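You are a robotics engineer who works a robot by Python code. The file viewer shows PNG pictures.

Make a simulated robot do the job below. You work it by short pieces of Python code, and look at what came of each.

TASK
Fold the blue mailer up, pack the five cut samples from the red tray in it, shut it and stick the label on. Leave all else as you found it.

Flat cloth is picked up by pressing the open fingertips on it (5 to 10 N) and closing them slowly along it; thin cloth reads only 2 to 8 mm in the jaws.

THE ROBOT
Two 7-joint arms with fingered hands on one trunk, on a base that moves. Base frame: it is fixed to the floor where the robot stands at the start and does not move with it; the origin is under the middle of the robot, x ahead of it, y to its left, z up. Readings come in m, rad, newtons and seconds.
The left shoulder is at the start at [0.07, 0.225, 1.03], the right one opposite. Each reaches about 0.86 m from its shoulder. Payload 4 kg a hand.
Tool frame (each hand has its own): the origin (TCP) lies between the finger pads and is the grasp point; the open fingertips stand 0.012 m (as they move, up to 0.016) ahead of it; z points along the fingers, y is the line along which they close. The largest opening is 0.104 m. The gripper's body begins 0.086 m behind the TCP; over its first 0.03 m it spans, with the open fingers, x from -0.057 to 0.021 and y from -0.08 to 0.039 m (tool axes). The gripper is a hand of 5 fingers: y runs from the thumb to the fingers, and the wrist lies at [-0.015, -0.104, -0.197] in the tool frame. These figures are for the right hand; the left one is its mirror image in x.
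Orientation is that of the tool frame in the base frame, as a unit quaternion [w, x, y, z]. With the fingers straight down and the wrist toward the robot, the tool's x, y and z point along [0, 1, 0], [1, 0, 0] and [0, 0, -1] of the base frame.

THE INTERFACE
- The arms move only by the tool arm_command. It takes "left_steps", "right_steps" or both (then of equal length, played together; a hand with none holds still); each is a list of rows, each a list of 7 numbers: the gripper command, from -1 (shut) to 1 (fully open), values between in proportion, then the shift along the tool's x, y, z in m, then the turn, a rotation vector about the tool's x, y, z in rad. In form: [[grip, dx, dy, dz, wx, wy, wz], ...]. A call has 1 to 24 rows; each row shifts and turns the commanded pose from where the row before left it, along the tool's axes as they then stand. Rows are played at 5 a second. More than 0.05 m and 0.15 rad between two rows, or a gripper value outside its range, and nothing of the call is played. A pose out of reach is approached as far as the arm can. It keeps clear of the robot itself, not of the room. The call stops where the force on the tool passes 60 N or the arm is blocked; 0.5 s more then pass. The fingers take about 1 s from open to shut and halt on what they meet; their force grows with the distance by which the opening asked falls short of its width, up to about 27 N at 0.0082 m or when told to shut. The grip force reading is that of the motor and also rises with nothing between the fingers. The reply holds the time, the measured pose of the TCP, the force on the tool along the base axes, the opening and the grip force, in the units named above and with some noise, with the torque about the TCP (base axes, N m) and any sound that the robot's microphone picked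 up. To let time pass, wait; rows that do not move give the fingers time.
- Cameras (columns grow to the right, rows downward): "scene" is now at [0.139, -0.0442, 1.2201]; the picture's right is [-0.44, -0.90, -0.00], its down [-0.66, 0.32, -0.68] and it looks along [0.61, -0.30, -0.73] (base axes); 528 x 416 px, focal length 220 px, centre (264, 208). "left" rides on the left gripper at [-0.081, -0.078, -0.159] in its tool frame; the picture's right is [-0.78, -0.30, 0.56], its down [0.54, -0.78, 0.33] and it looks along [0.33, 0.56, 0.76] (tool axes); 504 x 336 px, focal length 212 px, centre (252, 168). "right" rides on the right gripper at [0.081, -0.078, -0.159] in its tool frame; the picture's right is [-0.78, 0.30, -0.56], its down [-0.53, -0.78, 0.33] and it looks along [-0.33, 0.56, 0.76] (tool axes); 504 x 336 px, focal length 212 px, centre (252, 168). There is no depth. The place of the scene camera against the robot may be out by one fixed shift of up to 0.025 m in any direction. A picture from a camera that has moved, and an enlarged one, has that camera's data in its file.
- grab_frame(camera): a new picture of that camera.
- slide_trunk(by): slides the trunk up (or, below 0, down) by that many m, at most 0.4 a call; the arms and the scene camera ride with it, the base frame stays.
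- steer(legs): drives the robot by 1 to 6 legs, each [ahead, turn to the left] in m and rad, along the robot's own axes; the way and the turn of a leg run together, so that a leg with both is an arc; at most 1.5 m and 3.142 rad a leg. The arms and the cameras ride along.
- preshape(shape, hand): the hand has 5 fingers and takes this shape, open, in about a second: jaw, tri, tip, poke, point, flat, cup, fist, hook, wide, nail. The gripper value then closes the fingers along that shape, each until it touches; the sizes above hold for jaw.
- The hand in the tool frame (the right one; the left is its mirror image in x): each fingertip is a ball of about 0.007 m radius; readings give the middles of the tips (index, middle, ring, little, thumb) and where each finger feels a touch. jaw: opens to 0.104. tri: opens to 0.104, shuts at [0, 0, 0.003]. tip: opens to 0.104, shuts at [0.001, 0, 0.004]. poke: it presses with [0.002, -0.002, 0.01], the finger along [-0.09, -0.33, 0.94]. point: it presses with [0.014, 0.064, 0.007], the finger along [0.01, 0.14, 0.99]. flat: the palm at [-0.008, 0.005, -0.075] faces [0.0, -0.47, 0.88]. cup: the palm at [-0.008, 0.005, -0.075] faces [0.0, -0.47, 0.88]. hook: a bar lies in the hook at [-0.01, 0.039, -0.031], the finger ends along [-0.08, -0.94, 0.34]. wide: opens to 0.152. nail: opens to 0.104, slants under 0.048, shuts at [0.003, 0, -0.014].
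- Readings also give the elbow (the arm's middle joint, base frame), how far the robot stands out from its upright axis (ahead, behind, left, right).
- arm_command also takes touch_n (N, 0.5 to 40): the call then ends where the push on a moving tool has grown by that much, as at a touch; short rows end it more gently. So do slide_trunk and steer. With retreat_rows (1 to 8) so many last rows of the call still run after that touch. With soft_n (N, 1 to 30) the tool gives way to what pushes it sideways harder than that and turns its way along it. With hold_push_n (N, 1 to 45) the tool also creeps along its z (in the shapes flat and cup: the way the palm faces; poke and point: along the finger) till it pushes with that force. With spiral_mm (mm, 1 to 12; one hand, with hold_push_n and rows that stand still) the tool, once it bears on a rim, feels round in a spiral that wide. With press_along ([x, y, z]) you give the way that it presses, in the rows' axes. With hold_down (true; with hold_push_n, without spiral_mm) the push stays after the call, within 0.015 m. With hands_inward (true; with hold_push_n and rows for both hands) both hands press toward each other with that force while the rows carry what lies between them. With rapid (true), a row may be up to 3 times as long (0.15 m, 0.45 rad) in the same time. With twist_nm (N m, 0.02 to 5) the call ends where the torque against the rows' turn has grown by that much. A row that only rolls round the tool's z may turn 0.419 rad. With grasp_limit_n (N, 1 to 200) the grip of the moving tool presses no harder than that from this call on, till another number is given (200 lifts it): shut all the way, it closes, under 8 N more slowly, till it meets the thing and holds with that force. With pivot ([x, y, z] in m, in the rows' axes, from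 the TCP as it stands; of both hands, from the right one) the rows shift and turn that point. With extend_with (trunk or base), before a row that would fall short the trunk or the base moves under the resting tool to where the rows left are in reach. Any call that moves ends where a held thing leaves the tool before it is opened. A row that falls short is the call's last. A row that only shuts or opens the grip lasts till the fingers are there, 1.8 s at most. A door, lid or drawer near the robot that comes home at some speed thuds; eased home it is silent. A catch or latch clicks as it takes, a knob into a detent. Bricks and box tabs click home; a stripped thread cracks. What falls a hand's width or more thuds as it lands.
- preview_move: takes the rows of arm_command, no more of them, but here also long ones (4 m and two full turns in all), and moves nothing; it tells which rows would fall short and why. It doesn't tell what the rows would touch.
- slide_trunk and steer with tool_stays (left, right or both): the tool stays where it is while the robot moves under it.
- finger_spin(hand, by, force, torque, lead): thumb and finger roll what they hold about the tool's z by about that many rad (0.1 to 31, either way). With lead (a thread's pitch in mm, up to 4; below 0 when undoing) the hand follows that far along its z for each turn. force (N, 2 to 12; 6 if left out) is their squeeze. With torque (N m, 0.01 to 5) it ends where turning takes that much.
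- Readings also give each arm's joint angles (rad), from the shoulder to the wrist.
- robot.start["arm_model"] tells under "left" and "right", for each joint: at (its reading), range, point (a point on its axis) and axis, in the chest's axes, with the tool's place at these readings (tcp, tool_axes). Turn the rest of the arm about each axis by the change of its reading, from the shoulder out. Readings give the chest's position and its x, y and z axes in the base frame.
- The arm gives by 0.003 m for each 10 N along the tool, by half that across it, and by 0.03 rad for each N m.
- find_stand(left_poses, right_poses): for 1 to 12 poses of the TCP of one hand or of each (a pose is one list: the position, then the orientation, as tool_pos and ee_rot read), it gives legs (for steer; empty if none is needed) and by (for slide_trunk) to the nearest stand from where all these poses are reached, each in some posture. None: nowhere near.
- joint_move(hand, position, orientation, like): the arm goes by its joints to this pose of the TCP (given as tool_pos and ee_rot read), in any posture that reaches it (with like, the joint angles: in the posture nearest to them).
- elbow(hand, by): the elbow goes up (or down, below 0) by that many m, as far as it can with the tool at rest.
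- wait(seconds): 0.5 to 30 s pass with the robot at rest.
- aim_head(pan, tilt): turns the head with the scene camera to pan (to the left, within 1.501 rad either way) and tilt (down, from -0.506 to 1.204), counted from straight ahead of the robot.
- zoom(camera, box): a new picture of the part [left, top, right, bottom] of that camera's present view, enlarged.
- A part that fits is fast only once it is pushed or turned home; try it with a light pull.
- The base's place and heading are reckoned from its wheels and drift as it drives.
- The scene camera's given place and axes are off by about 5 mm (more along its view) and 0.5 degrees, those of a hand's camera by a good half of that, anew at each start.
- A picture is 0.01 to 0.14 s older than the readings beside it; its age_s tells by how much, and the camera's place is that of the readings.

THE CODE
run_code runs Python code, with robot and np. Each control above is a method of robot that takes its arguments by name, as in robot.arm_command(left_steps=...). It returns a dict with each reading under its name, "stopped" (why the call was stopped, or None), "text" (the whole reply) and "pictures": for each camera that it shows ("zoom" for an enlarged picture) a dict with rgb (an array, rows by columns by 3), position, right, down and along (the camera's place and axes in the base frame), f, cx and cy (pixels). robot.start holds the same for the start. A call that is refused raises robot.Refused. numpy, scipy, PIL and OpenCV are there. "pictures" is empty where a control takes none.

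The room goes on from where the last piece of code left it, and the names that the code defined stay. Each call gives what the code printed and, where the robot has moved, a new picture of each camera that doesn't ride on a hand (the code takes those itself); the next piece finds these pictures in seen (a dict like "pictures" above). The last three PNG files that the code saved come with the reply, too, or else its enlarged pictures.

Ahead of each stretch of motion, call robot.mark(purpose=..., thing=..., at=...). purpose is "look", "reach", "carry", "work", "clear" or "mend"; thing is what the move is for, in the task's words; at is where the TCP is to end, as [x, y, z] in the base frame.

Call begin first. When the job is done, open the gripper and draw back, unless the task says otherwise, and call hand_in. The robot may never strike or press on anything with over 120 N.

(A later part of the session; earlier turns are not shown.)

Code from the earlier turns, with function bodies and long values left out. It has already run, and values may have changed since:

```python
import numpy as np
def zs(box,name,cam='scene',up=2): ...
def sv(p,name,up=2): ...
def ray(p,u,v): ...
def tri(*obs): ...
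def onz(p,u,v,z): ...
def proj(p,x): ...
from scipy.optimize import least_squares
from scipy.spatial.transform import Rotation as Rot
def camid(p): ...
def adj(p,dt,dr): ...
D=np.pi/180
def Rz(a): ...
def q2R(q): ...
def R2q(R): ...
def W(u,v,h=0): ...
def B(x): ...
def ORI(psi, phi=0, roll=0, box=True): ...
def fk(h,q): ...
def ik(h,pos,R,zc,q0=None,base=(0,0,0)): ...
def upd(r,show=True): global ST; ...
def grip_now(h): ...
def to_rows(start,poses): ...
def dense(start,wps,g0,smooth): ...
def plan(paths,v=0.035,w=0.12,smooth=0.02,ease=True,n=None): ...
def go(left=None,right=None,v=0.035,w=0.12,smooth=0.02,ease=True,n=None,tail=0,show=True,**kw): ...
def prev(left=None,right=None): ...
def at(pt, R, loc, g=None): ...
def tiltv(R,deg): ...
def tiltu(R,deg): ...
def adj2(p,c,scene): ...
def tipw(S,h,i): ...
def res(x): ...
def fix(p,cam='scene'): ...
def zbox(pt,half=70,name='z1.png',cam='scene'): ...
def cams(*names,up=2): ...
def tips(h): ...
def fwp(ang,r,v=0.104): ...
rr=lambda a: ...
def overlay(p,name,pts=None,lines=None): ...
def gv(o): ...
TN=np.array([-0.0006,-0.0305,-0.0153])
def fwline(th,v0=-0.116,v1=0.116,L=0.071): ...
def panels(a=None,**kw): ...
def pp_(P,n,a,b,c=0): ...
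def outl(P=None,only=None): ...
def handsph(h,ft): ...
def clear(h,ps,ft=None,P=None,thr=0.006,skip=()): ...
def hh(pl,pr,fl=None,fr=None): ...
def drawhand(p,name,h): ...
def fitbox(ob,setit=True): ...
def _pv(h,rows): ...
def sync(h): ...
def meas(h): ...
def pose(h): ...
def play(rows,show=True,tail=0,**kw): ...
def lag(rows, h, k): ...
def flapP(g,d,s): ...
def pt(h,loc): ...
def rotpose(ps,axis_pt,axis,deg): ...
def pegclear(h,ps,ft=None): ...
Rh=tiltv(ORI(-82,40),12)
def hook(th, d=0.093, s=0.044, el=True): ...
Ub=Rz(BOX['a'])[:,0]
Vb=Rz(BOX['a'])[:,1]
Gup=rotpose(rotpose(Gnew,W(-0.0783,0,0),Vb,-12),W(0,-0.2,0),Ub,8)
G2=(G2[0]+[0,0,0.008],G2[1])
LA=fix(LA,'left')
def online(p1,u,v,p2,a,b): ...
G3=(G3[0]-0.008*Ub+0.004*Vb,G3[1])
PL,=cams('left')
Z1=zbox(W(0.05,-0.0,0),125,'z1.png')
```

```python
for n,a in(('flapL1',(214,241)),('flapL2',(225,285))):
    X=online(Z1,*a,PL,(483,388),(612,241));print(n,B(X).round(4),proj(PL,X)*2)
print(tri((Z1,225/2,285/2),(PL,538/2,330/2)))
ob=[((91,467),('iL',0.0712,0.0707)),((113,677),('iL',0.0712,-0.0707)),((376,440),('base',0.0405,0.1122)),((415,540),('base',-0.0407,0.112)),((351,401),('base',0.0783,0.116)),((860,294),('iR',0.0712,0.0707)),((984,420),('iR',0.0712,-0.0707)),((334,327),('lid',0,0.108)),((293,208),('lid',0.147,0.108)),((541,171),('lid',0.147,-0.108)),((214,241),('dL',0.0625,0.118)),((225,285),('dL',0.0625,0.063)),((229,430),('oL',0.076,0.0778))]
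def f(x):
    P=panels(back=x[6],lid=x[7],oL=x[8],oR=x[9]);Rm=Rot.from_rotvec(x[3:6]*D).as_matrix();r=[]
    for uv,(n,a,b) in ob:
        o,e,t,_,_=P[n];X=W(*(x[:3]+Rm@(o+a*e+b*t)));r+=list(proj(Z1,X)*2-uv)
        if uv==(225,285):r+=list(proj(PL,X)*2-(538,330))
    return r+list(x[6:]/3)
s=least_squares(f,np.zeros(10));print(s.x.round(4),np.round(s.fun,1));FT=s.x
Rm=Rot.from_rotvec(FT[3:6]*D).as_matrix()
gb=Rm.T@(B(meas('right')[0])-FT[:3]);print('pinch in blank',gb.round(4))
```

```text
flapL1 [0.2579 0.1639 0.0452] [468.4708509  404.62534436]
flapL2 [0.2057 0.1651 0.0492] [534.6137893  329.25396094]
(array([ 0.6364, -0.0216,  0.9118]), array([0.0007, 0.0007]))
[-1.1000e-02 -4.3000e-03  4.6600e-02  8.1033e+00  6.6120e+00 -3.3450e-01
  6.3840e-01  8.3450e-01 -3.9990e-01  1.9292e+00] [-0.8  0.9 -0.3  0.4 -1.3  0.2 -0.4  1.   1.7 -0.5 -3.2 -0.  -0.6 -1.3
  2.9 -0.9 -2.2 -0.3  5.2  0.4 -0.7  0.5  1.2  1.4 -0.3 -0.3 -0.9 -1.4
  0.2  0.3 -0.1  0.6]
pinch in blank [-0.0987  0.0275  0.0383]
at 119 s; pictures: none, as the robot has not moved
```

```python
robot.mark(purpose='reach',thing='blue mailer lid side flap',at=list(at(W(0.236,0.149,0.026),Rh,TN)[0]))
Rflat=Rot.from_rotvec(Vb*11*D).as_matrix()@Rot.from_rotvec(-Ub*9*D).as_matrix()@G3[1]
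Gd=(W(-0.0905,0.026,0.0435),Rflat)
rows=plan({'left':[at(W(0.236,0.149,0.026),Rh,TN)]},v=0.015);rows.update(plan({'right':[Gd]},v=0.012,w=0.06))
r=play(lag(rows,'right',4),tail=2)
PL,=cams('left')
Z1=zbox(W(0.05,-0.0,0),125,'z1.png');overlay(Z1,'z1.png',lines=outl(panels(back=8,lid=2)))
```

```text
t 122.1 stopped: None
  left box [0.2401 0.1167 0.0354] F [0.4, 0.4, -0.1] T [-0.05, 0.0, -0.02] op 0.0455 ff 0.1 q [ 1.15  0.14 -1.45  0.6  -0.29  0.9   1.12]
  right box [-0.0906  0.0255  0.0439] F [-0.1, -0.1, 1.5] T [-0.01, -0.01, -0.01] op 0.0 ff 20.4 q [ 1.    0.83 -1.21  2.06  1.77 -1.74 -2.16]
   > left_mean force: [0.58, -0.18, -0.74]
   > left_touch: [-, -, -, -, [0.0008, -0.0249, -0.0198]]
   > right_mean force: [-0.44, 0.02, 0.61]
   > right_touch: [[0.0045, 0.0, 0.0038], [-0.0098, -0.0021, 0.002], [-0.0272, -0.0025, -0.0009], [-0.0407, -0.0032, -0.0135], [-0.0018, -0.0045, 0.0033]]
   > left joints allow a turn about the tool's z of: [0.175, -3.665]
   > right joints allow a turn about the tool's z of: [2.094, -1.745]
at 122 s; pictures: scene, left.png, z1.png
```

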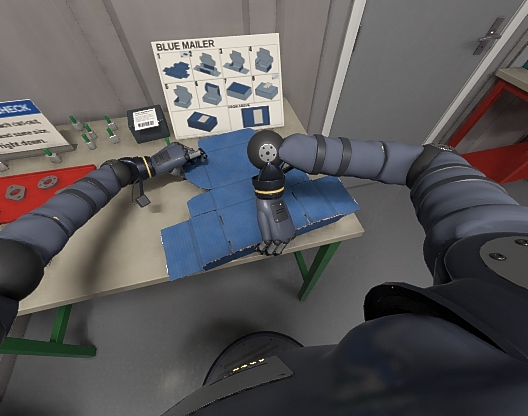

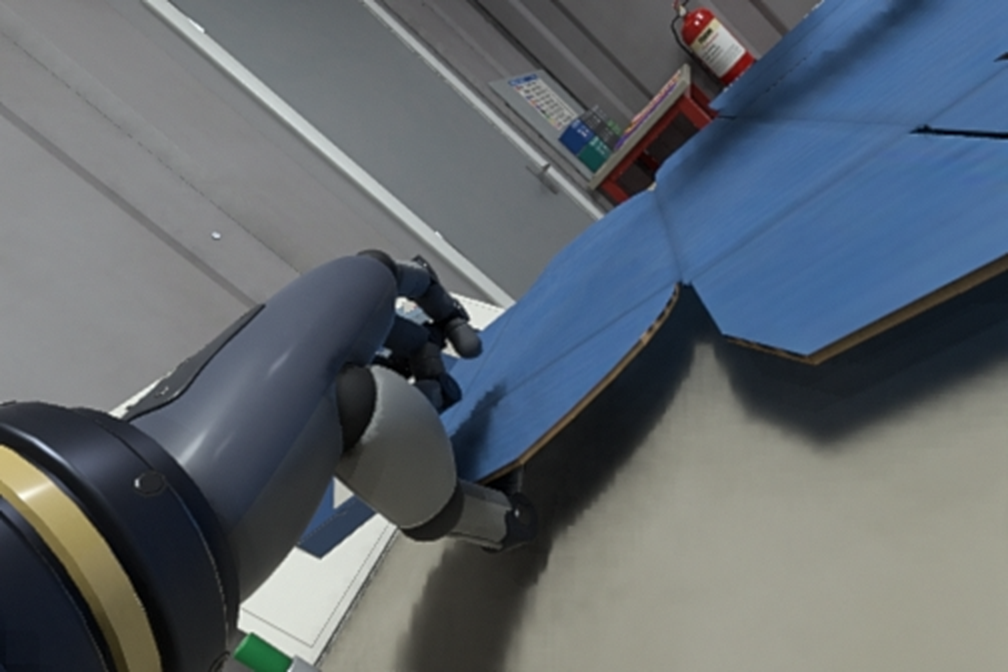

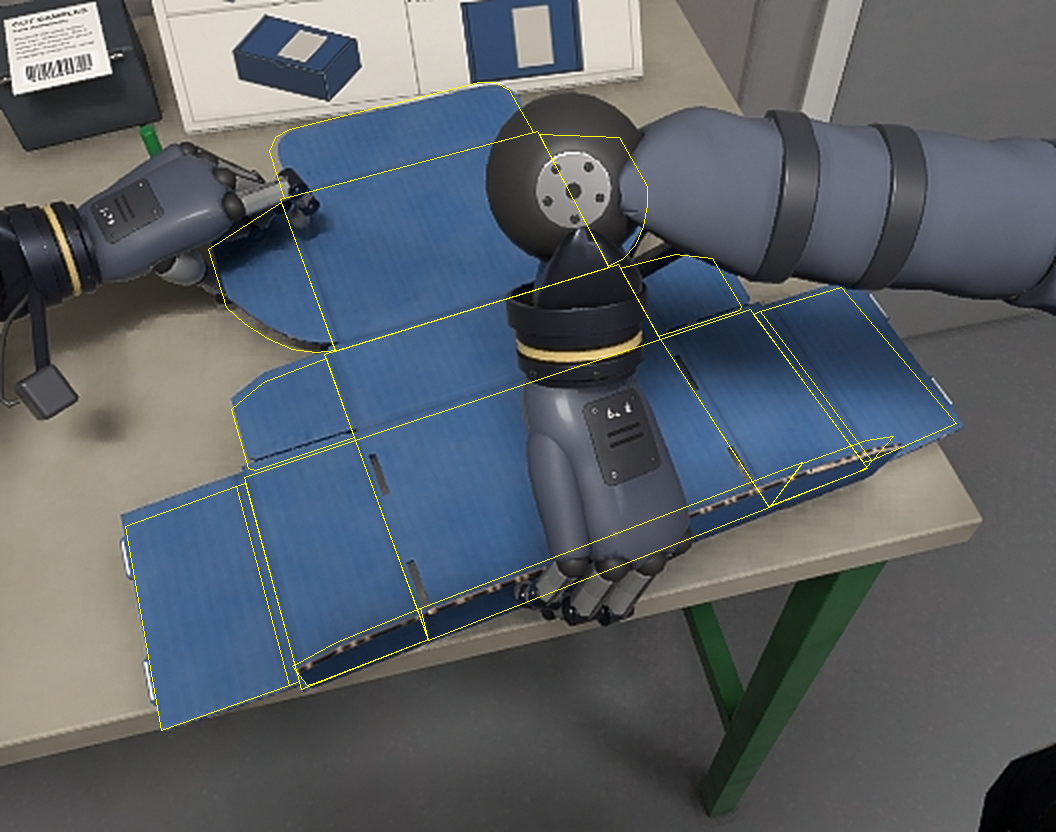

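```python
RH_=tiltv(ORI(90),15)
robot.mark(purpose='reach',thing='blue mailer floor (hold down)',at=list(W(-0.02,-0.035,0.01)))
p0,Rr0=pose('right')
r=play({'right':[[gv(0.035),0,0,0,0,0,0]]},show=False,grasp_limit_n=200)
Rp=[(W(-0.1,0.02,0.108),Rr0,gv(0.05)),(W(-0.05,-0.01,0.112),tiltv(ORI(125),10),0.7),(W(-0.022,-0.033,0.06),RH_,1),(W(-0.02,-0.035,0.026),RH_,1)]
r=go(right=Rp,smooth=0.015,show=False)
r=go(right=[(W(-0.02,-0.035,0.001),RH_,1)],v=0.008,tail=2)
tips('left')
PL,PR=cams('left','right');overlay(PR,'right.png',lines=outl(panels(back=8,lid=2),only=('base','front','oL','iL')))
Z1=zbox(W(0.05,-0.0,0),125,'z1.png');overlay(Z1,'z1.png',lines=outl(panels(back=8,lid=2)))
```

```text
t 130.0 stopped: None
  left box [0.2409 0.1164 0.0342] F [0.0, 0.2, -2.0] T [-0.06, -0.01, 0.03] op 0.0449 ff 0.1 q [ 1.14  0.13 -1.45  0.58 -0.29  0.91  1.11]
  right box [-0.0194 -0.0355  0.0074] F [-1.1, -1.9, 14.0] T [0.34, 0.0, 0.04] op 0.103 ff 0.1 q [ 0.72  1.27 -1.14  2.12  1.55 -0.73 -1.01]
   > left_mean force: [0.36, 0.35, -1.37]
   > left_touch: [-, -, -, -, [-0.0018, -0.0254, -0.0194]]
   > right_mean force: [-1.16, -2.87, 14.4]
   > right_touch: [[0.008, 0.0595, 0.0066], [-0.0078, 0.061, 0.0112], -, -, [0.0006, -0.0593, 0.0073]]
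   > right joints allow a turn about the tool's z of: [3.142, -3.665]
left tips [[0.2352, 0.1031, 0.064], [0.2381, 0.15, 0.0679], [0.2512, 0.1605, 0.0757], [0.2608, 0.1662, 0.0812], [0.2364, 0.1496, 0.0253]]
at 130 s; pictures: scene, left.png, right.png, z1.png
```

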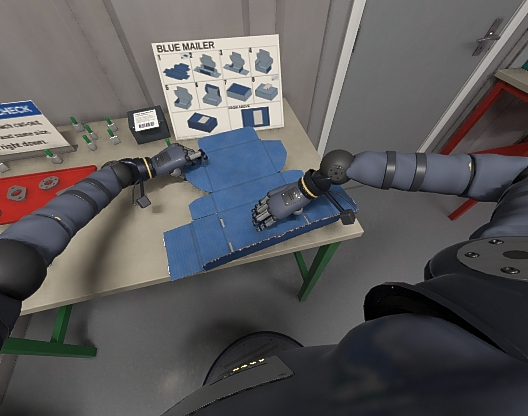

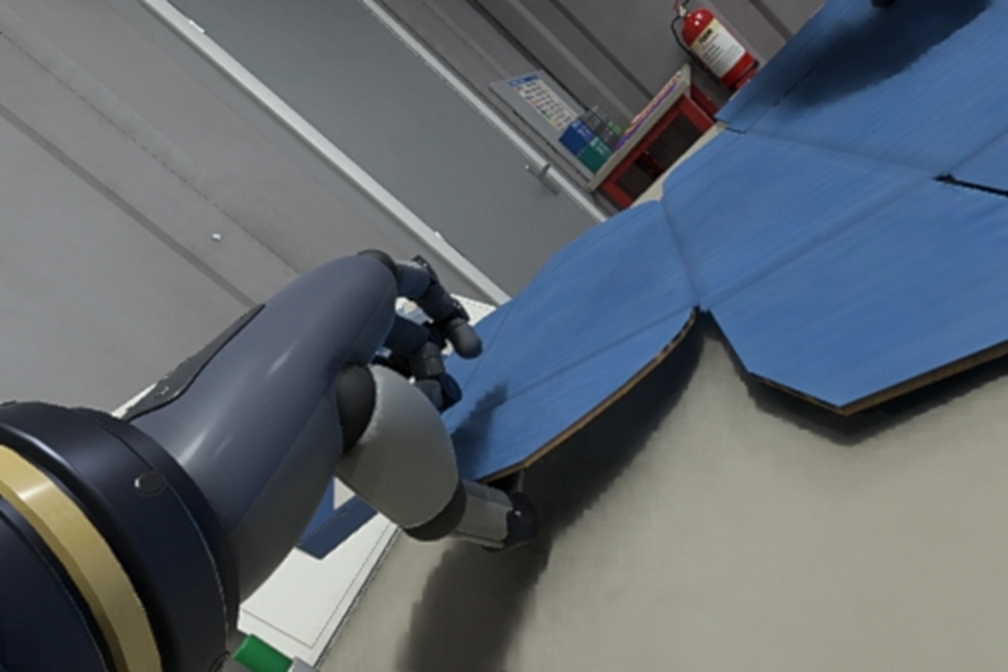

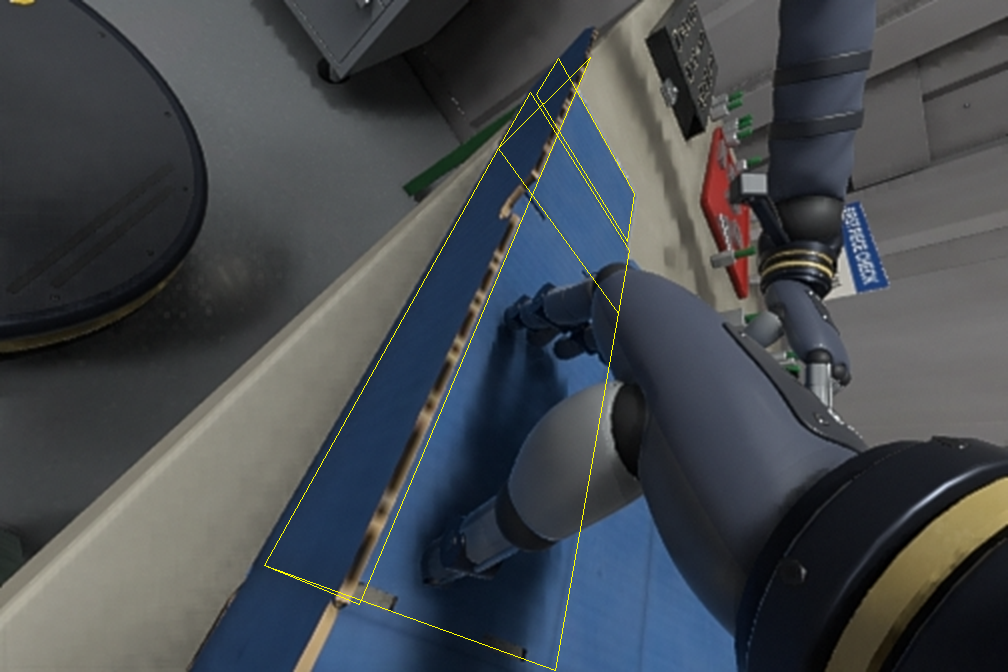

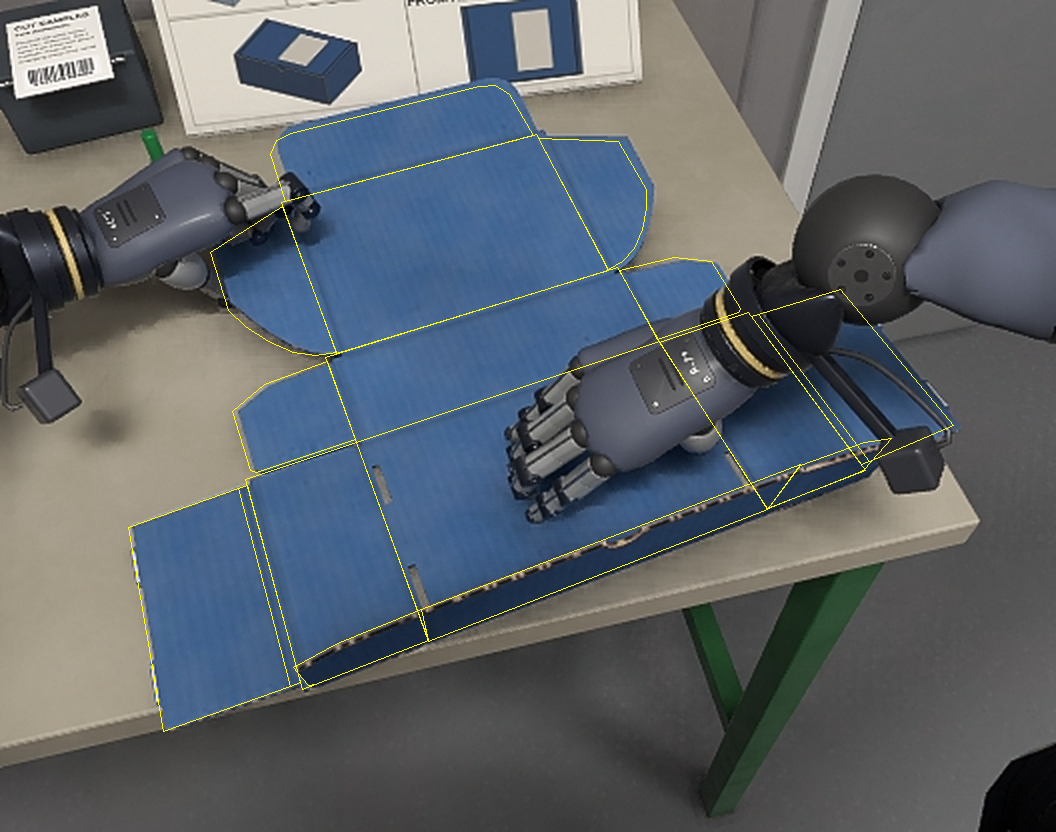

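```python
fitbox([(Z1,131,527,(0.071,0.2692)),(Z1,164,731,(-0.0704,0.2692)),(Z1,355,441,(0.0785,0.1162)),(Z1,382,484,(0.0405,0.1122)),(Z1,248,480,(0.0778,0.1921)),(PR,345,597,(-0.0783-0.0123-0.002,-0.116,0.07))][:5]+[(Z1,845,290,(0.0709,-0.2691))])
def hook(th,d=0.088,s=0.042):
    P=panels(back=th,lid=5,dL=4);return pp_(P,'dL',s,d,-0.0105),P
Lp=[]
for th,phi,rl in((14,42,13),(25,46,17),(35,48,21),(45,50,25),(55,52,30),(65,53,35),(75,54,40),(85,55,45),(95,55,51),(104,55,57)):
    X,P=hook(th);ps=at(X,tiltv(ORI(-86,phi),rl),TN);Lp.append(ps)
    print(th,B(X).round(3),clear('left',ps,P=P),'|R',clear('right',meas('right'),P=P,skip=('base',),thr=0.012),hh(ps,meas('right')))
prev(left=Lp)
```

```text
shift mm [-1.4 -1.2] turn -0.27 res [-0.4 -0.1  0.9 -0.3  2.3  0.9 -1.6 -0.2 -0.1 -0.5 -1.2  1.1]
[ 0.42652583 -0.18390258  0.86335028] -1.3134002689596378
14 [0.235 0.151 0.039] dL/thumb:3 dL/thumbT:1 |R table/idx:-1 table/mid:3 table/ring:12 table/thumb:2 hands 211 idx/lit
25 [0.225 0.151 0.069] dL/thumb:3 dL/thumbT:1 |R table/idx:-1 table/mid:3 table/ring:12 table/thumb:2 hands 209 idx/lit
35 [0.211 0.151 0.093] dL/thumb:3 dL/thumbT:0 |R table/idx:-1 table/mid:3 table/ring:12 table/thumb:2 hands 204 idx/lit
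45 [0.193 0.151 0.115] dL/thumb:3 dL/thumbT:0 |R table/idx:-1 table/mid:3 table/ring:12 table/thumb:2 hands 195 idx/palm
55 [0.171 0.151 0.133] dL/ring:5 dL/thumb:3 dL/thumbT:0 |R table/idx:-1 table/mid:3 table/ring:12 table/thumb:2 hands 182 idx/palm
65 [0.147 0.151 0.147] dL/ring:3 dL/thumb:3 dL/thumbT:0 |R table/idx:-1 table/mid:3 table/ring:12 table/thumb:2 hands 169 idx/palm
75 [0.12  0.151 0.156] dL/ring:2 dL/thumb:2 dL/thumbT:0 |R table/idx:-1 table/mid:3 table/ring:12 table/thumb:2 hands 157 idx/palm
85 [0.092 0.151 0.161] dL/mid:4 dL/midT:4 dL/ring:2 dL/thumb:2 dL/thumbT:0 |R table/idx:-1 table/mid:3 table/ring:12 table/thumb:2 hands 146 idx/palm
95 [0.064 0.151 0.161] dL/mid:1 dL/midT:1 dL/ring:3 dL/thumb:2 dL/thumbT:0 |R table/idx:-1 table/mid:3 table/ring:12 table/thumb:2 hands 137 idx/palm
104 [0.039 0.151 0.157] dL/mid:-1 dL/midT:0 dL/ring:3 dL/thumb:2 dL/thumbT:0 |R table/idx:-1 table/mid:3 table/ring:12 table/thumb:2 hands 130 idx/palm
every row is in reach
left fingertips at the last pose, as now bent (base frame): [[0.428, -0.069, 1.048], [0.441, -0.023, 1.049], [0.447, -0.012, 1.064], [0.452, -0.007, 1.074], [0.469, -0.035, 1.019]]
at 130 s; pictures: scene
```

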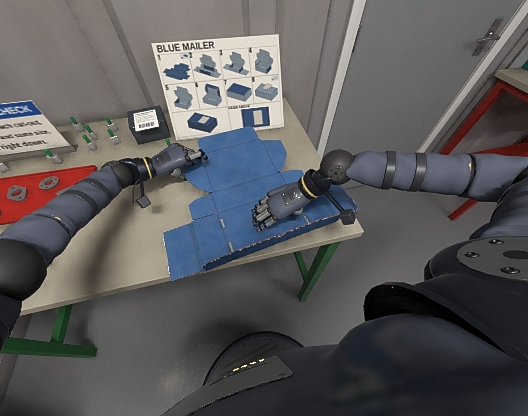

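```python
robot.mark(purpose='work',thing='blue mailer back wall',at=list(Lp[-1][0]))
rows=plan({'left':Lp[:5]},v=0.016,w=0.08,smooth=0.008);rows.update(plan({'right':[(pose('right')[0]+[0,0,-0.002],pose('right')[1])]},v=0.002,ease=False))
r=play(lag(rows,'right',0),tail=2)
PL,=cams('left');overlay(PL,'left.png',lines=outl(hook(55)[1],only=('dL','lid','eBL','back')))
Z1=zbox(W(0.05,-0.0,0.05),135,'z1.png');overlay(Z1,'z1.png',lines=outl(hook(55)[1]))
```

```text
t 132.6 stopped: None
  left box [0.1643 0.1192 0.1473] F [2.2, 0.2, -1.8] T [-0.03, -0.01, -0.04] op 0.0446 ff 0.1 q [ 1.1   0.45 -1.3   1.25 -0.29  0.78  0.9 ]
  right box [-0.0175 -0.0343  0.0077] F [-0.8, -5.2, 16.9] T [0.27, 0.02, 0.09] op 0.0962 ff 0.1 q [ 0.73  1.27 -1.14  2.12  1.54 -0.74 -1.  ]
   > left_mean force: [1.15, 0.22, -1.44]
   > left_touch: [-, -, -, -, [-0.0033, -0.0248, -0.0182]]
   > right_mean force: [-1.09, -4.5, 17.67]
   > right_touch: [[0.0089, 0.0623, 0.0065], [-0.0064, 0.0625, 0.0116], -, -, [0.0035, -0.0665, 0.0071]]
   > left joints allow a turn about the tool's z of: [3.84, -2.967]
   > right joints allow a turn about the tool's z of: [3.142, -3.665]
at 135 s; pictures: scene, left.png, z1.png
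```

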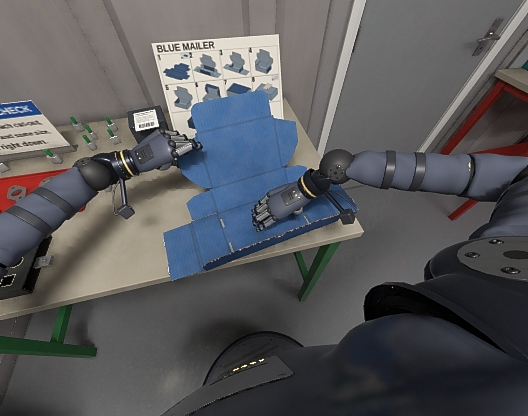

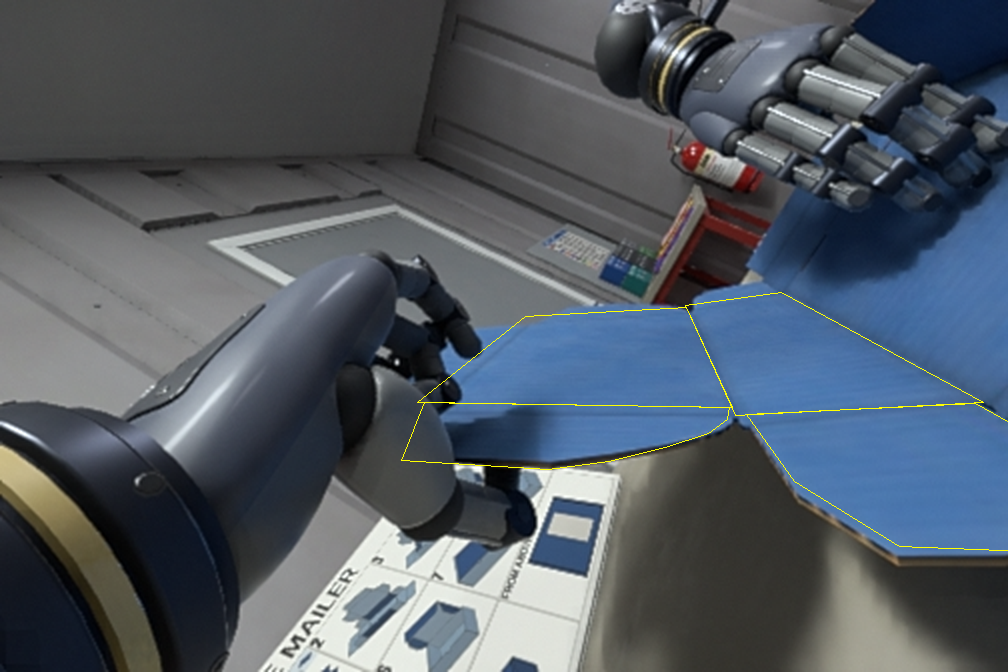

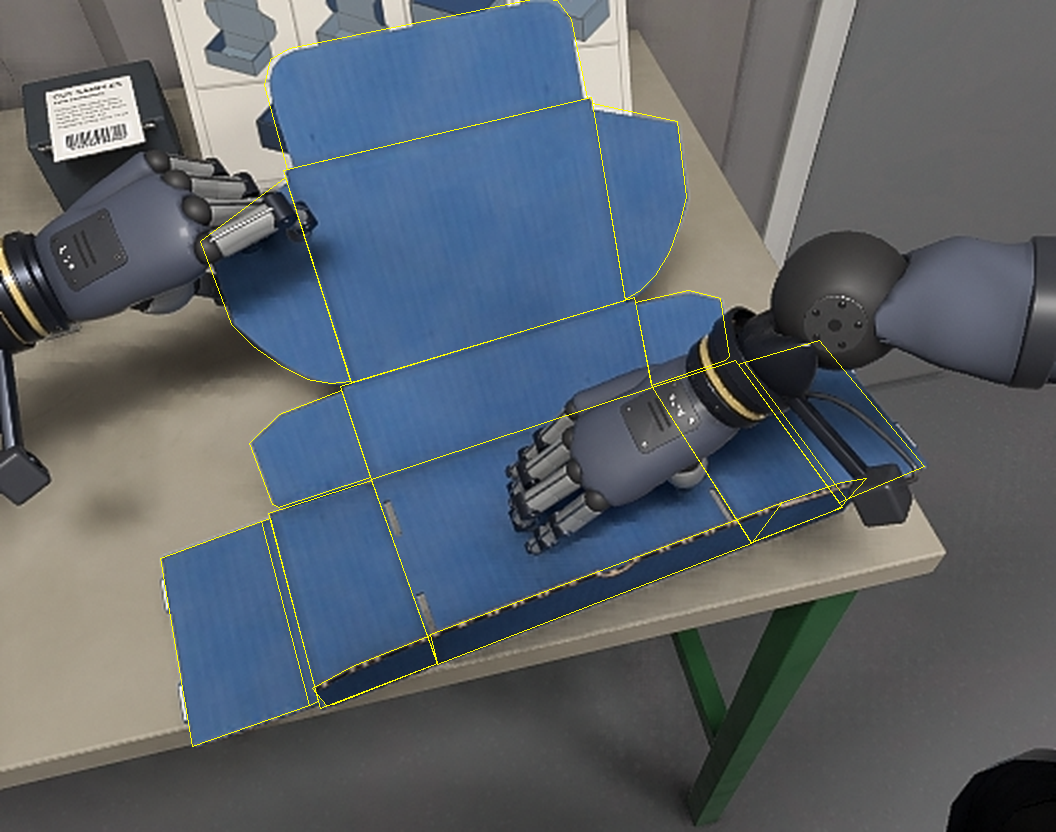

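```python
for th in(108,112,116,120):print(th,clear('right',meas('right'),P=hook(th)[1],skip=('base',),thr=0.02))
for th,phi,rl in((55,58,28),(70,60,30),(85,62,30),(100,62,30),(115,62,30),(128,62,30),(139,62,30)):
  for rl in(10,30):
    X,P=hook(th,0.110,0.048);ps=at(X,tiltv(ORI(-86,phi),rl),TN)
    print(th,rl,B(X).round(3),clear('left',ps,P=P,thr=0.008))
```

```text
108 lid/palm:18 lid/wrist:17 dR/wrist:15 tuck/wrist:18 oR/thumb:18 oR/thumbT:16 table/idx:0 table/mid:2 table/ring:12 table/thumb:1
112 lid/lit:19 lid/palm:7 lid/wrist:2 dR/wrist:0 tuck/wrist:3 oR/thumb:18 oR/thumbT:16 table/idx:0 table/mid:2 table/ring:12 table/thumb:1
116 lid/lit:10 lid/palm:-5 lid/wrist:-12 dR/wrist:-14 tuck/wrist:-10 oR/thumb:18 oR/thumbT:16 table/idx:0 table/mid:2 table/ring:12 table/thumb:1
120 lid/ring:16 lid/lit:0 lid/palm:-16 lid/wrist:-23 dR/wrist:-27 tuck/wrist:-20 oR/thumb:18 oR/thumbT:16 table/idx:0 table/mid:2 table/ring:12 table/thumb:1
55 10 [0.182 0.157 0.152] dL/thumb:2 dL/thumbT:0
55 30 [0.182 0.157 0.152] dL/thumb:3 dL/thumbT:0
70 10 [0.139 0.157 0.174] dL/thumb:1 dL/thumbT:0
70 30 [0.139 0.157 0.174] dL/thumb:2 dL/thumbT:0
85 10 [0.092 0.157 0.183] dL/thumb:0 dL/thumbT:0
85 30 [0.092 0.157 0.183] dL/thumb:2 dL/thumbT:0
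100 10 [0.044 0.157 0.181] dL/thumb:-3 dL/thumbT:0
100 30 [0.044 0.157 0.181] dL/thumb:1 dL/thumbT:0
115 10 [-0.002  0.157  0.166] dL/thumb:-7 dL/thumbT:0
115 30 [-0.002  0.157  0.166] dL/thumb:-2 dL/thumbT:0
128 10 [-0.037  0.157  0.143] dL/thumb:-8 dL/thumbT:0
128 30 [-0.037  0.157  0.143] dL/thumb:-5 dL/thumbT:0
139 10 [-0.062  0.157  0.119] dL/thumb:-8 dL/thumbT:0
139 30 [-0.062  0.157  0.119] dL/thumb:-8 dL/thumbT:0
at 135 s; pictures: none, as the robot has not moved
```

```python
def hk(th,phi,rl,d=0.088,s=0.042):
    X,P=hook(th,d,s);return at(X,tiltv(ORI(-86,phi),rl),TN)
R2=(W(-0.002,-0.223,0.010),ORI(10))
for th in(90,105,120,130,140):print(th,clear('right',R2,P=hook(th)[1],skip=('iR','sR','oR'),thr=0.015))
up=[hk(65,53,35),hk(75,54,40),hk(85,55,45),hk(95,55,51),hk(108,55,58)]
dn=[hk(95,56,48,.09,.043),hk(80,57,38,.095,.044),hk(65,58,28,.101,.046),hk(54,58,20,.106,.047),hk(45,58,16,.108,.047)]
prev(left=up+dn)
r=go(left=up,v=0.018,w=0.09,smooth=0.008,tail=1)
r=go(left=dn,v=0.022,w=0.1,smooth=0.008,tail=1)
Z1=zbox(W(0.05,-0.0,0.05),135,'z1.png');overlay(Z1,'z1.png',lines=outl(panels(back=50)))
PL,=cams('left');overlay(PL,'left.png',lines=outl(panels(back=50),only=('dL','lid','eBL','back')))
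```

```text
90 table/idx:4 table/mid:1 table/ring:6 table/thumb:4
105 table/idx:4 table/mid:1 table/ring:6 table/thumb:4
120 eBR/idx:13 table/idx:4 table/mid:1 table/ring:6 table/thumb:4
130 eBR/idx:11 table/idx:4 table/mid:1 table/ring:6 table/thumb:4
140 eBR/idx:11 eBR/idxT:14 table/idx:4 table/mid:1 table/ring:6 table/thumb:4
every row is in reach
left fingertips at the last pose, as now bent (base frame): [[0.623, -0.066, 1.042], [0.633, -0.02, 1.033], [0.648, -0.01, 1.04], [0.658, -0.004, 1.045], [0.635, -0.033, 0.993]]
t 139.9 stopped: None
  left box [0.0139 0.1218 0.1653] F [2.6, -1.0, -1.2] T [0.01, -0.1, -0.03] op 0.0463 ff 0.0 q [ 0.83  0.71 -1.2   1.92 -0.47  0.49  0.49]
  right box [-0.0182 -0.0319  0.0089] F [0.1, 1.1, 19.9] T [0.28, 0.08, 0.08] op 0.0919 ff 0.0 q [ 0.73  1.27 -1.14  2.12  1.55 -0.74 -1.01]
   > left_touch: [-, [0.0143, -0.0006, -0.0287], -, -, [-0.0045, -0.028, -0.0153]]
   > right_touch: [[0.0105, 0.062, 0.0077], -, -, -, [0.0044, -0.0661, 0.0066]]
   > left joints allow a turn about the tool's z of: [3.491, -2.094]
t 143.3 stopped: None
  left box [0.2024 0.1271 0.1473] F [-0.4, -0.7, -1.0] T [-0.04, 0.02, 0.02] op 0.045 ff 0.0 q [ 1.13  0.3  -1.29  0.86 -0.19  1.04  1.03]
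  right box [-0.0183 -0.0318  0.009 ] F [-0.5, 0.5, 18.5] T [0.3, 0.09, 0.03] op 0.0915 ff 0.1 q [ 0.73  1.27 -1.14  2.12  1.55 -0.74 -1.  ]
   > right_touch: [[0.0104, 0.0627, 0.0091], -, -, -, [0.0049, -0.0658, 0.0067]]
   > left joints allow a turn about the tool's z of: [0.698, -4.363]
at 146 s; pictures: scene, z1.png, left.png
```

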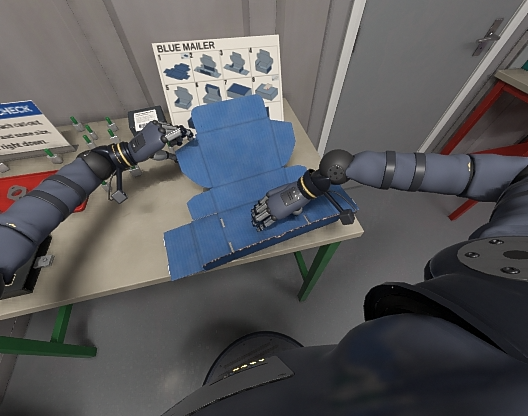

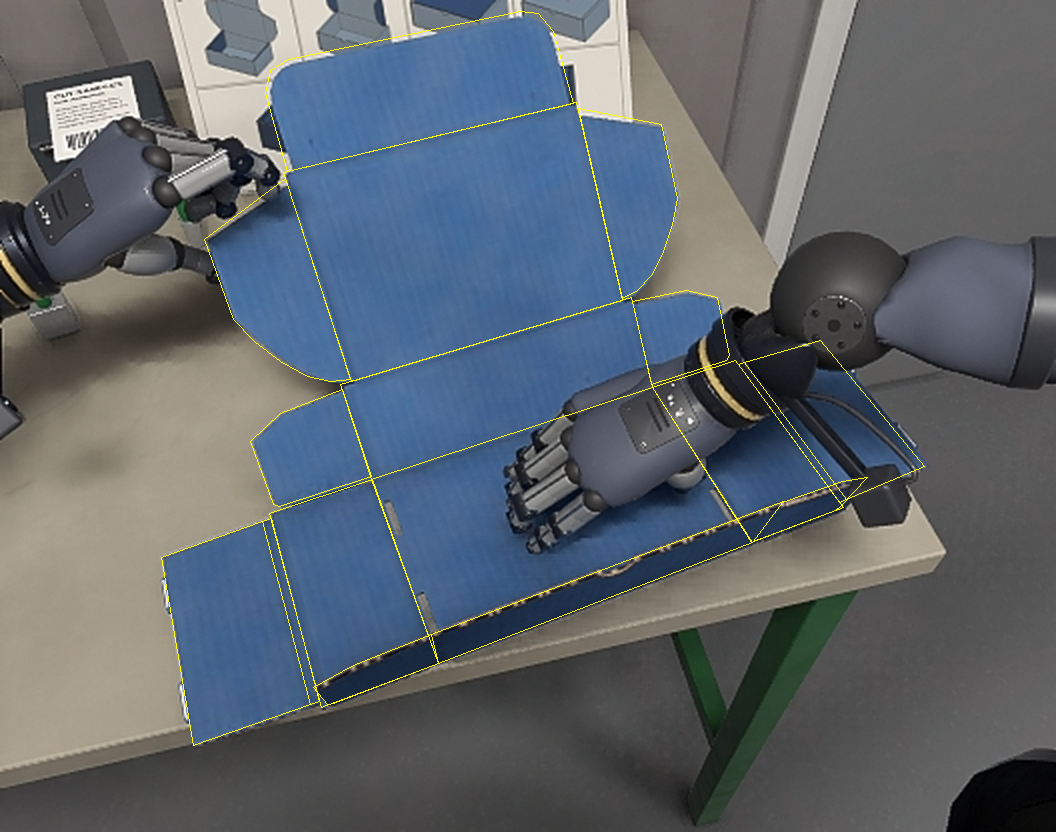

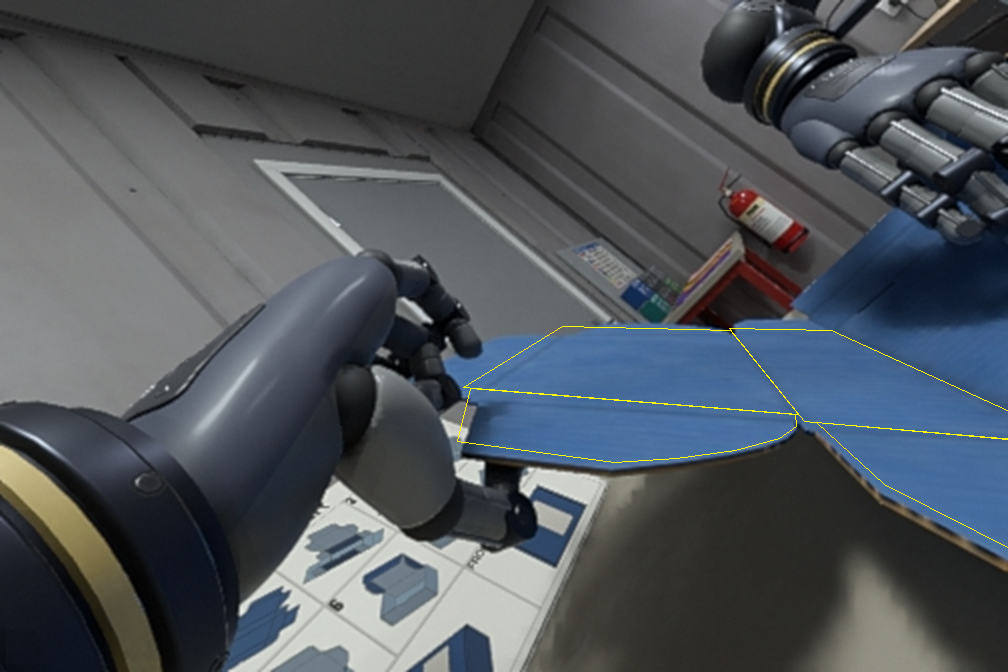

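```python
robot.mark(purpose='reach',thing='blue mailer right side panel (hold down)',at=list(R2[0]))
rows=plan({'right':[(W(-0.018,-0.045,0.035),tiltv(ORI(86),13),1),(W(-0.004,-0.215,0.04),ORI(14),1),(W(-0.002,-0.223,0.02),R2[1],1)]},smooth=0.012)
rows.update(plan({'left':[hk(40,58,16,.108,.047)]},v=0.01))
play(lag(rows,'right',1),show=False)
r=go(right=[(W(-0.002,-0.223,-0.001),R2[1],1)],v=0.008,tail=2)
Z1=zbox(W(0.05,-0.0,0.05),135,'z1.png');overlay(Z1,'z1.png',lines=outl(panels(back=47)))
L2=[]
for th,phi,rl in((55,60,20),(70,62,24),(85,64,26),(100,64,26),(112,62,22),(122,52,15),(131,38,8),(139,25,4)):
    X,P=hook(th,0.108,0.046);ps=at(X,tiltv(ORI(-86,phi),rl),TN);L2.append(ps)
    print(th,rl,B(X).round(3),clear('left',ps,P=P,thr=0.012))
prev(left=L2)
```

```text
t 152.3 stopped: None
  left box [0.2123 0.1281 0.1374] F [0.0, 0.8, -0.1] T [-0.02, 0.01, 0.02] op 0.045 ff 0.0 q [ 1.14  0.24 -1.29  0.74 -0.19  1.11  1.01]
  right box [-0.001  -0.2232  0.0092] F [-4.1, 0.0, 17.6] T [-0.01, -0.65, -0.05] op 0.1002 ff 0.1 q [ 0.63  1.64 -1.19  2.08  0.81 -0.48  0.76]
   > left_mean force: [0.09, -0.11, 0.14]
   > right_mean force: [-3.3, -0.48, 16.23]
   > right_touch: [-, [-0.0092, 0.0611, 0.0108], -, -, [0.0005, -0.0599, 0.0074]]
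   > right joints allow a turn about the tool's z of: [2.443, 0.0]
55 20 [0.181 0.155 0.15 ] dL/thumb:3 dL/thumbT:1
70 24 [0.138 0.155 0.172] dL/thumb:2 dL/thumbT:1
85 26 [0.092 0.155 0.181] dL/thumb:1 dL/thumbT:0
100 26 [0.045 0.155 0.179] dL/thumb:0 dL/thumbT:-0
112 22 [0.008 0.155 0.168] dL/thumb:-4 dL/thumbT:-1
122 15 [-0.02   0.155  0.153] dL/thumb:-7 dL/thumbT:-1
131 8 [-0.043  0.155  0.136] dL/thumb:-6 dL/thumbT:-1
139 4 [-0.06   0.155  0.118] dL/thumb:-4 dL/thumbT:-1
every row is in reach
left fingertips at the last pose, as now bent (base frame): [[0.37, -0.084, 1.005], [0.376, -0.039, 1.021], [0.392, -0.031, 1.029], [0.404, -0.028, 1.034], [0.369, -0.028, 0.98]]
at 152 s; pictures: scene, z1.png
```

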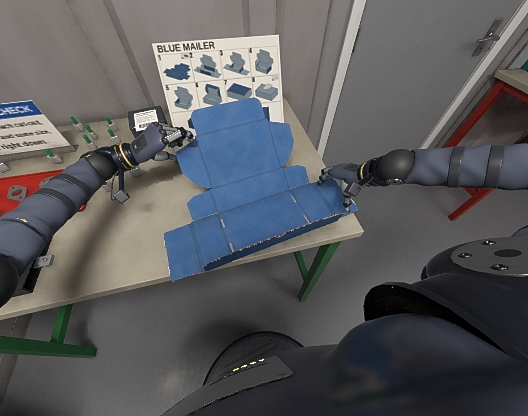

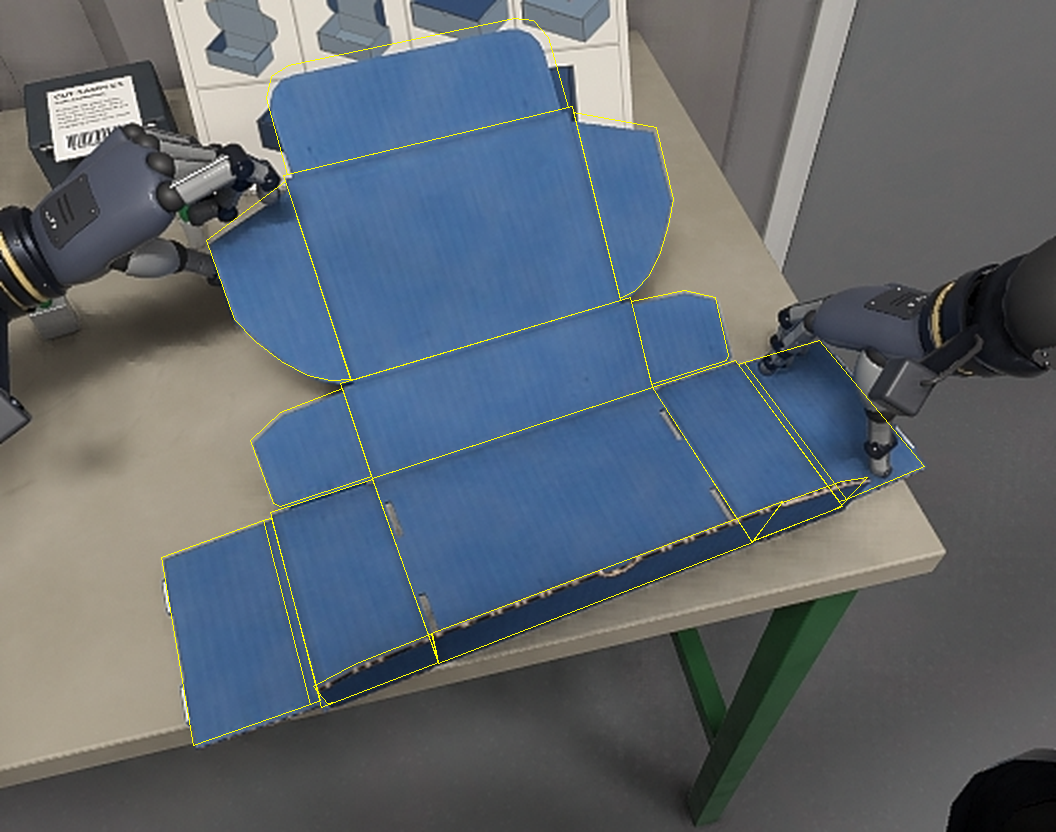

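```python
L2[-2]=hk(129,38,8,.108,.046);L2[-1]=hk(137,22,4,.108,.046)
robot.mark(purpose='work',thing='blue mailer back wall',at=list(L2[-1][0]))
rows=plan({'left':L2},v=0.02,w=0.11,smooth=0.008);rows.update(plan({'right':[(pose('right')[0]+[0,0,-0.003],pose('right')[1])]},v=0.003,ease=False))
r=play(lag(rows,'right',0),tail=3)
Z1=zbox(W(-0.02,-0.0,0.05),150,'z1.png');overlay(Z1,'z1.png',lines=outl(panels(back=138,lid=5)))
PL,PR=cams('left','right');overlay(PL,'left.png',lines=outl(panels(back=138,lid=5),only=('dL','lid','eBL','back','base')));overlay(PR,'right.png',lines=outl(panels(back=138,lid=5),only=('dR','lid','eBR','back','base')))
```

```text
t 157.9 stopped: None
  left box [-0.0527  0.1193  0.1195] F [-0.3, -0.2, 1.4] T [0.02, 0.05, -0.01] op 0.0454 ff 0.0 q [ 1.86  0.52 -2.19  2.15 -0.01 -0.07  1.49]
  right box [-0.0022 -0.2237  0.0087] F [-8.4, -2.9, 23.1] T [-0.07, -0.55, 0.03] op 0.0952 ff 0.0 q [ 0.63  1.64 -1.19  2.09  0.81 -0.48  0.76]
   > left_mean force: [0.65, 0.08, 0.47]
   > left_touch: [-, -, -, -, [-0.0062, -0.034, -0.0082]]
   > right_mean force: [-7.38, -2.39, 21.83]
   > right_touch: [-, [-0.0075, 0.0626, 0.0114], -, -, [0.0023, -0.0629, 0.0072]]
   > left joints allow a turn about the tool's z of: [5.061, -2.443]
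   > right joints allow a turn about the tool's z of: [2.443, 0.0]
at 162 s; pictures: scene, z1.png, left.png, right.png
```

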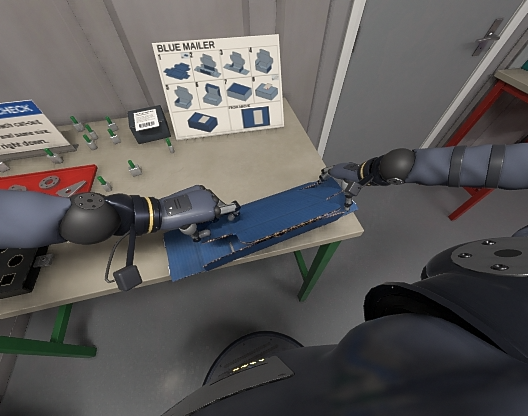

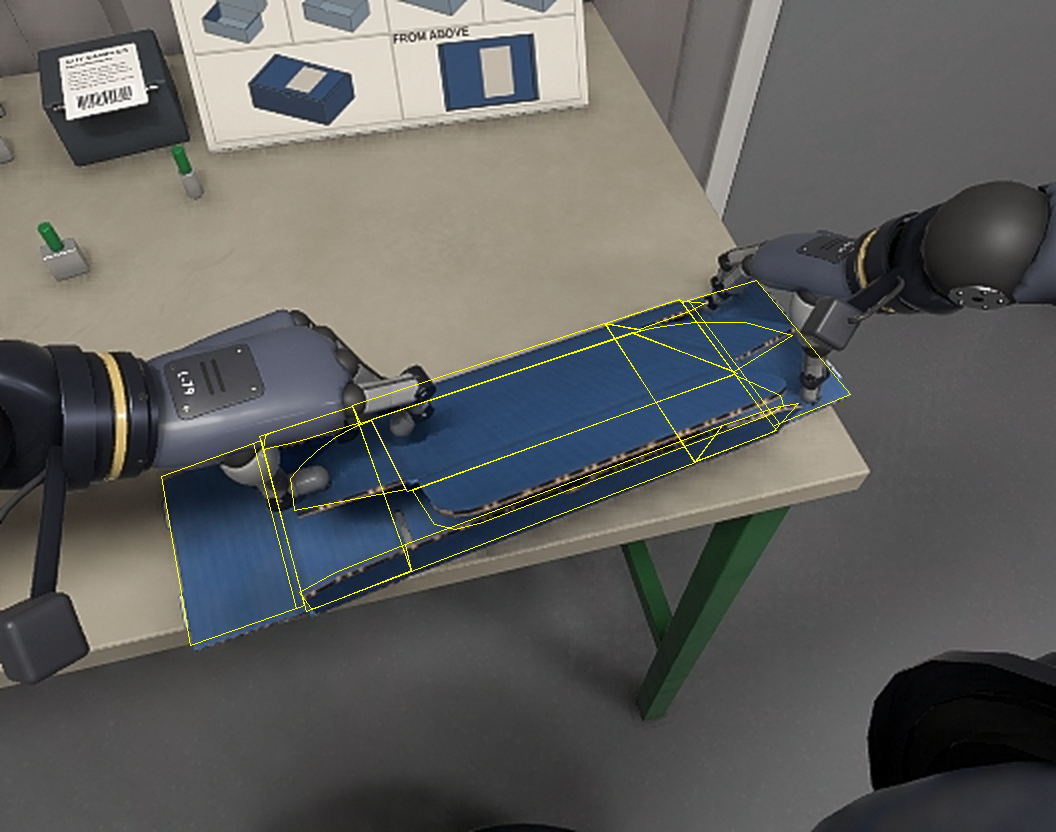

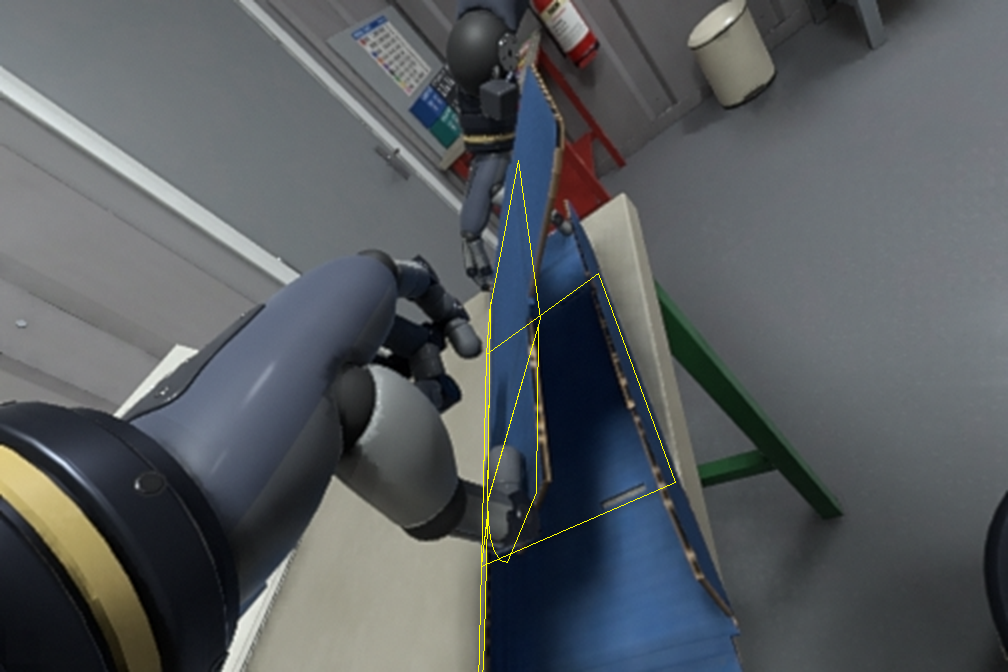

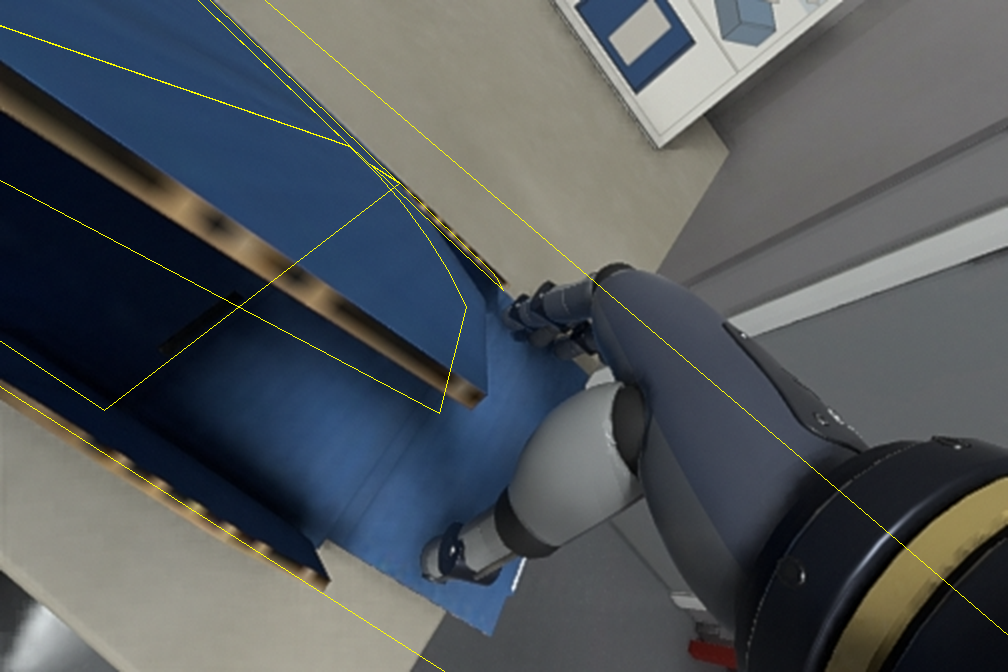

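```python
r=go(left=[hk(143,18,4,.108,.046)],v=0.006,tail=4)
PL,=cams('left');overlay(PL,'left.png',lines=outl(panels(back=143,lid=5),only=('dL','lid','eBL','back','base')))
```

```text
t 165.4 stopped: None
  left box [-0.0649  0.1212  0.1012] F [0.4, -0.4, 1.2] T [0.06, 0.03, -0.03] op 0.0453 ff 0.0 q [ 1.9   0.45 -2.25  2.18  0.02 -0.14  1.5 ]
  right box [ 0.0004 -0.2223  0.0084] F [-4.5, -1.5, 21.8] T [-0.03, -0.47, -0.12] op 0.0922 ff 0.0 q [ 0.63  1.64 -1.19  2.09  0.81 -0.49  0.76]
   > left_mean force: [1.17, -0.46, 1.06]
   > left_touch: [-, -, -, -, [-0.0074, -0.031, -0.0082]]
   > right_mean force: [-5.68, -1.67, 22.32]
   > right_touch: [-, [-0.0081, 0.0612, 0.0113], -, -, [0.0043, -0.0653, 0.0081]]
   > left joints allow a turn about the tool's z of: [5.061, -2.443]
at 166 s; pictures: scene, left.png
```

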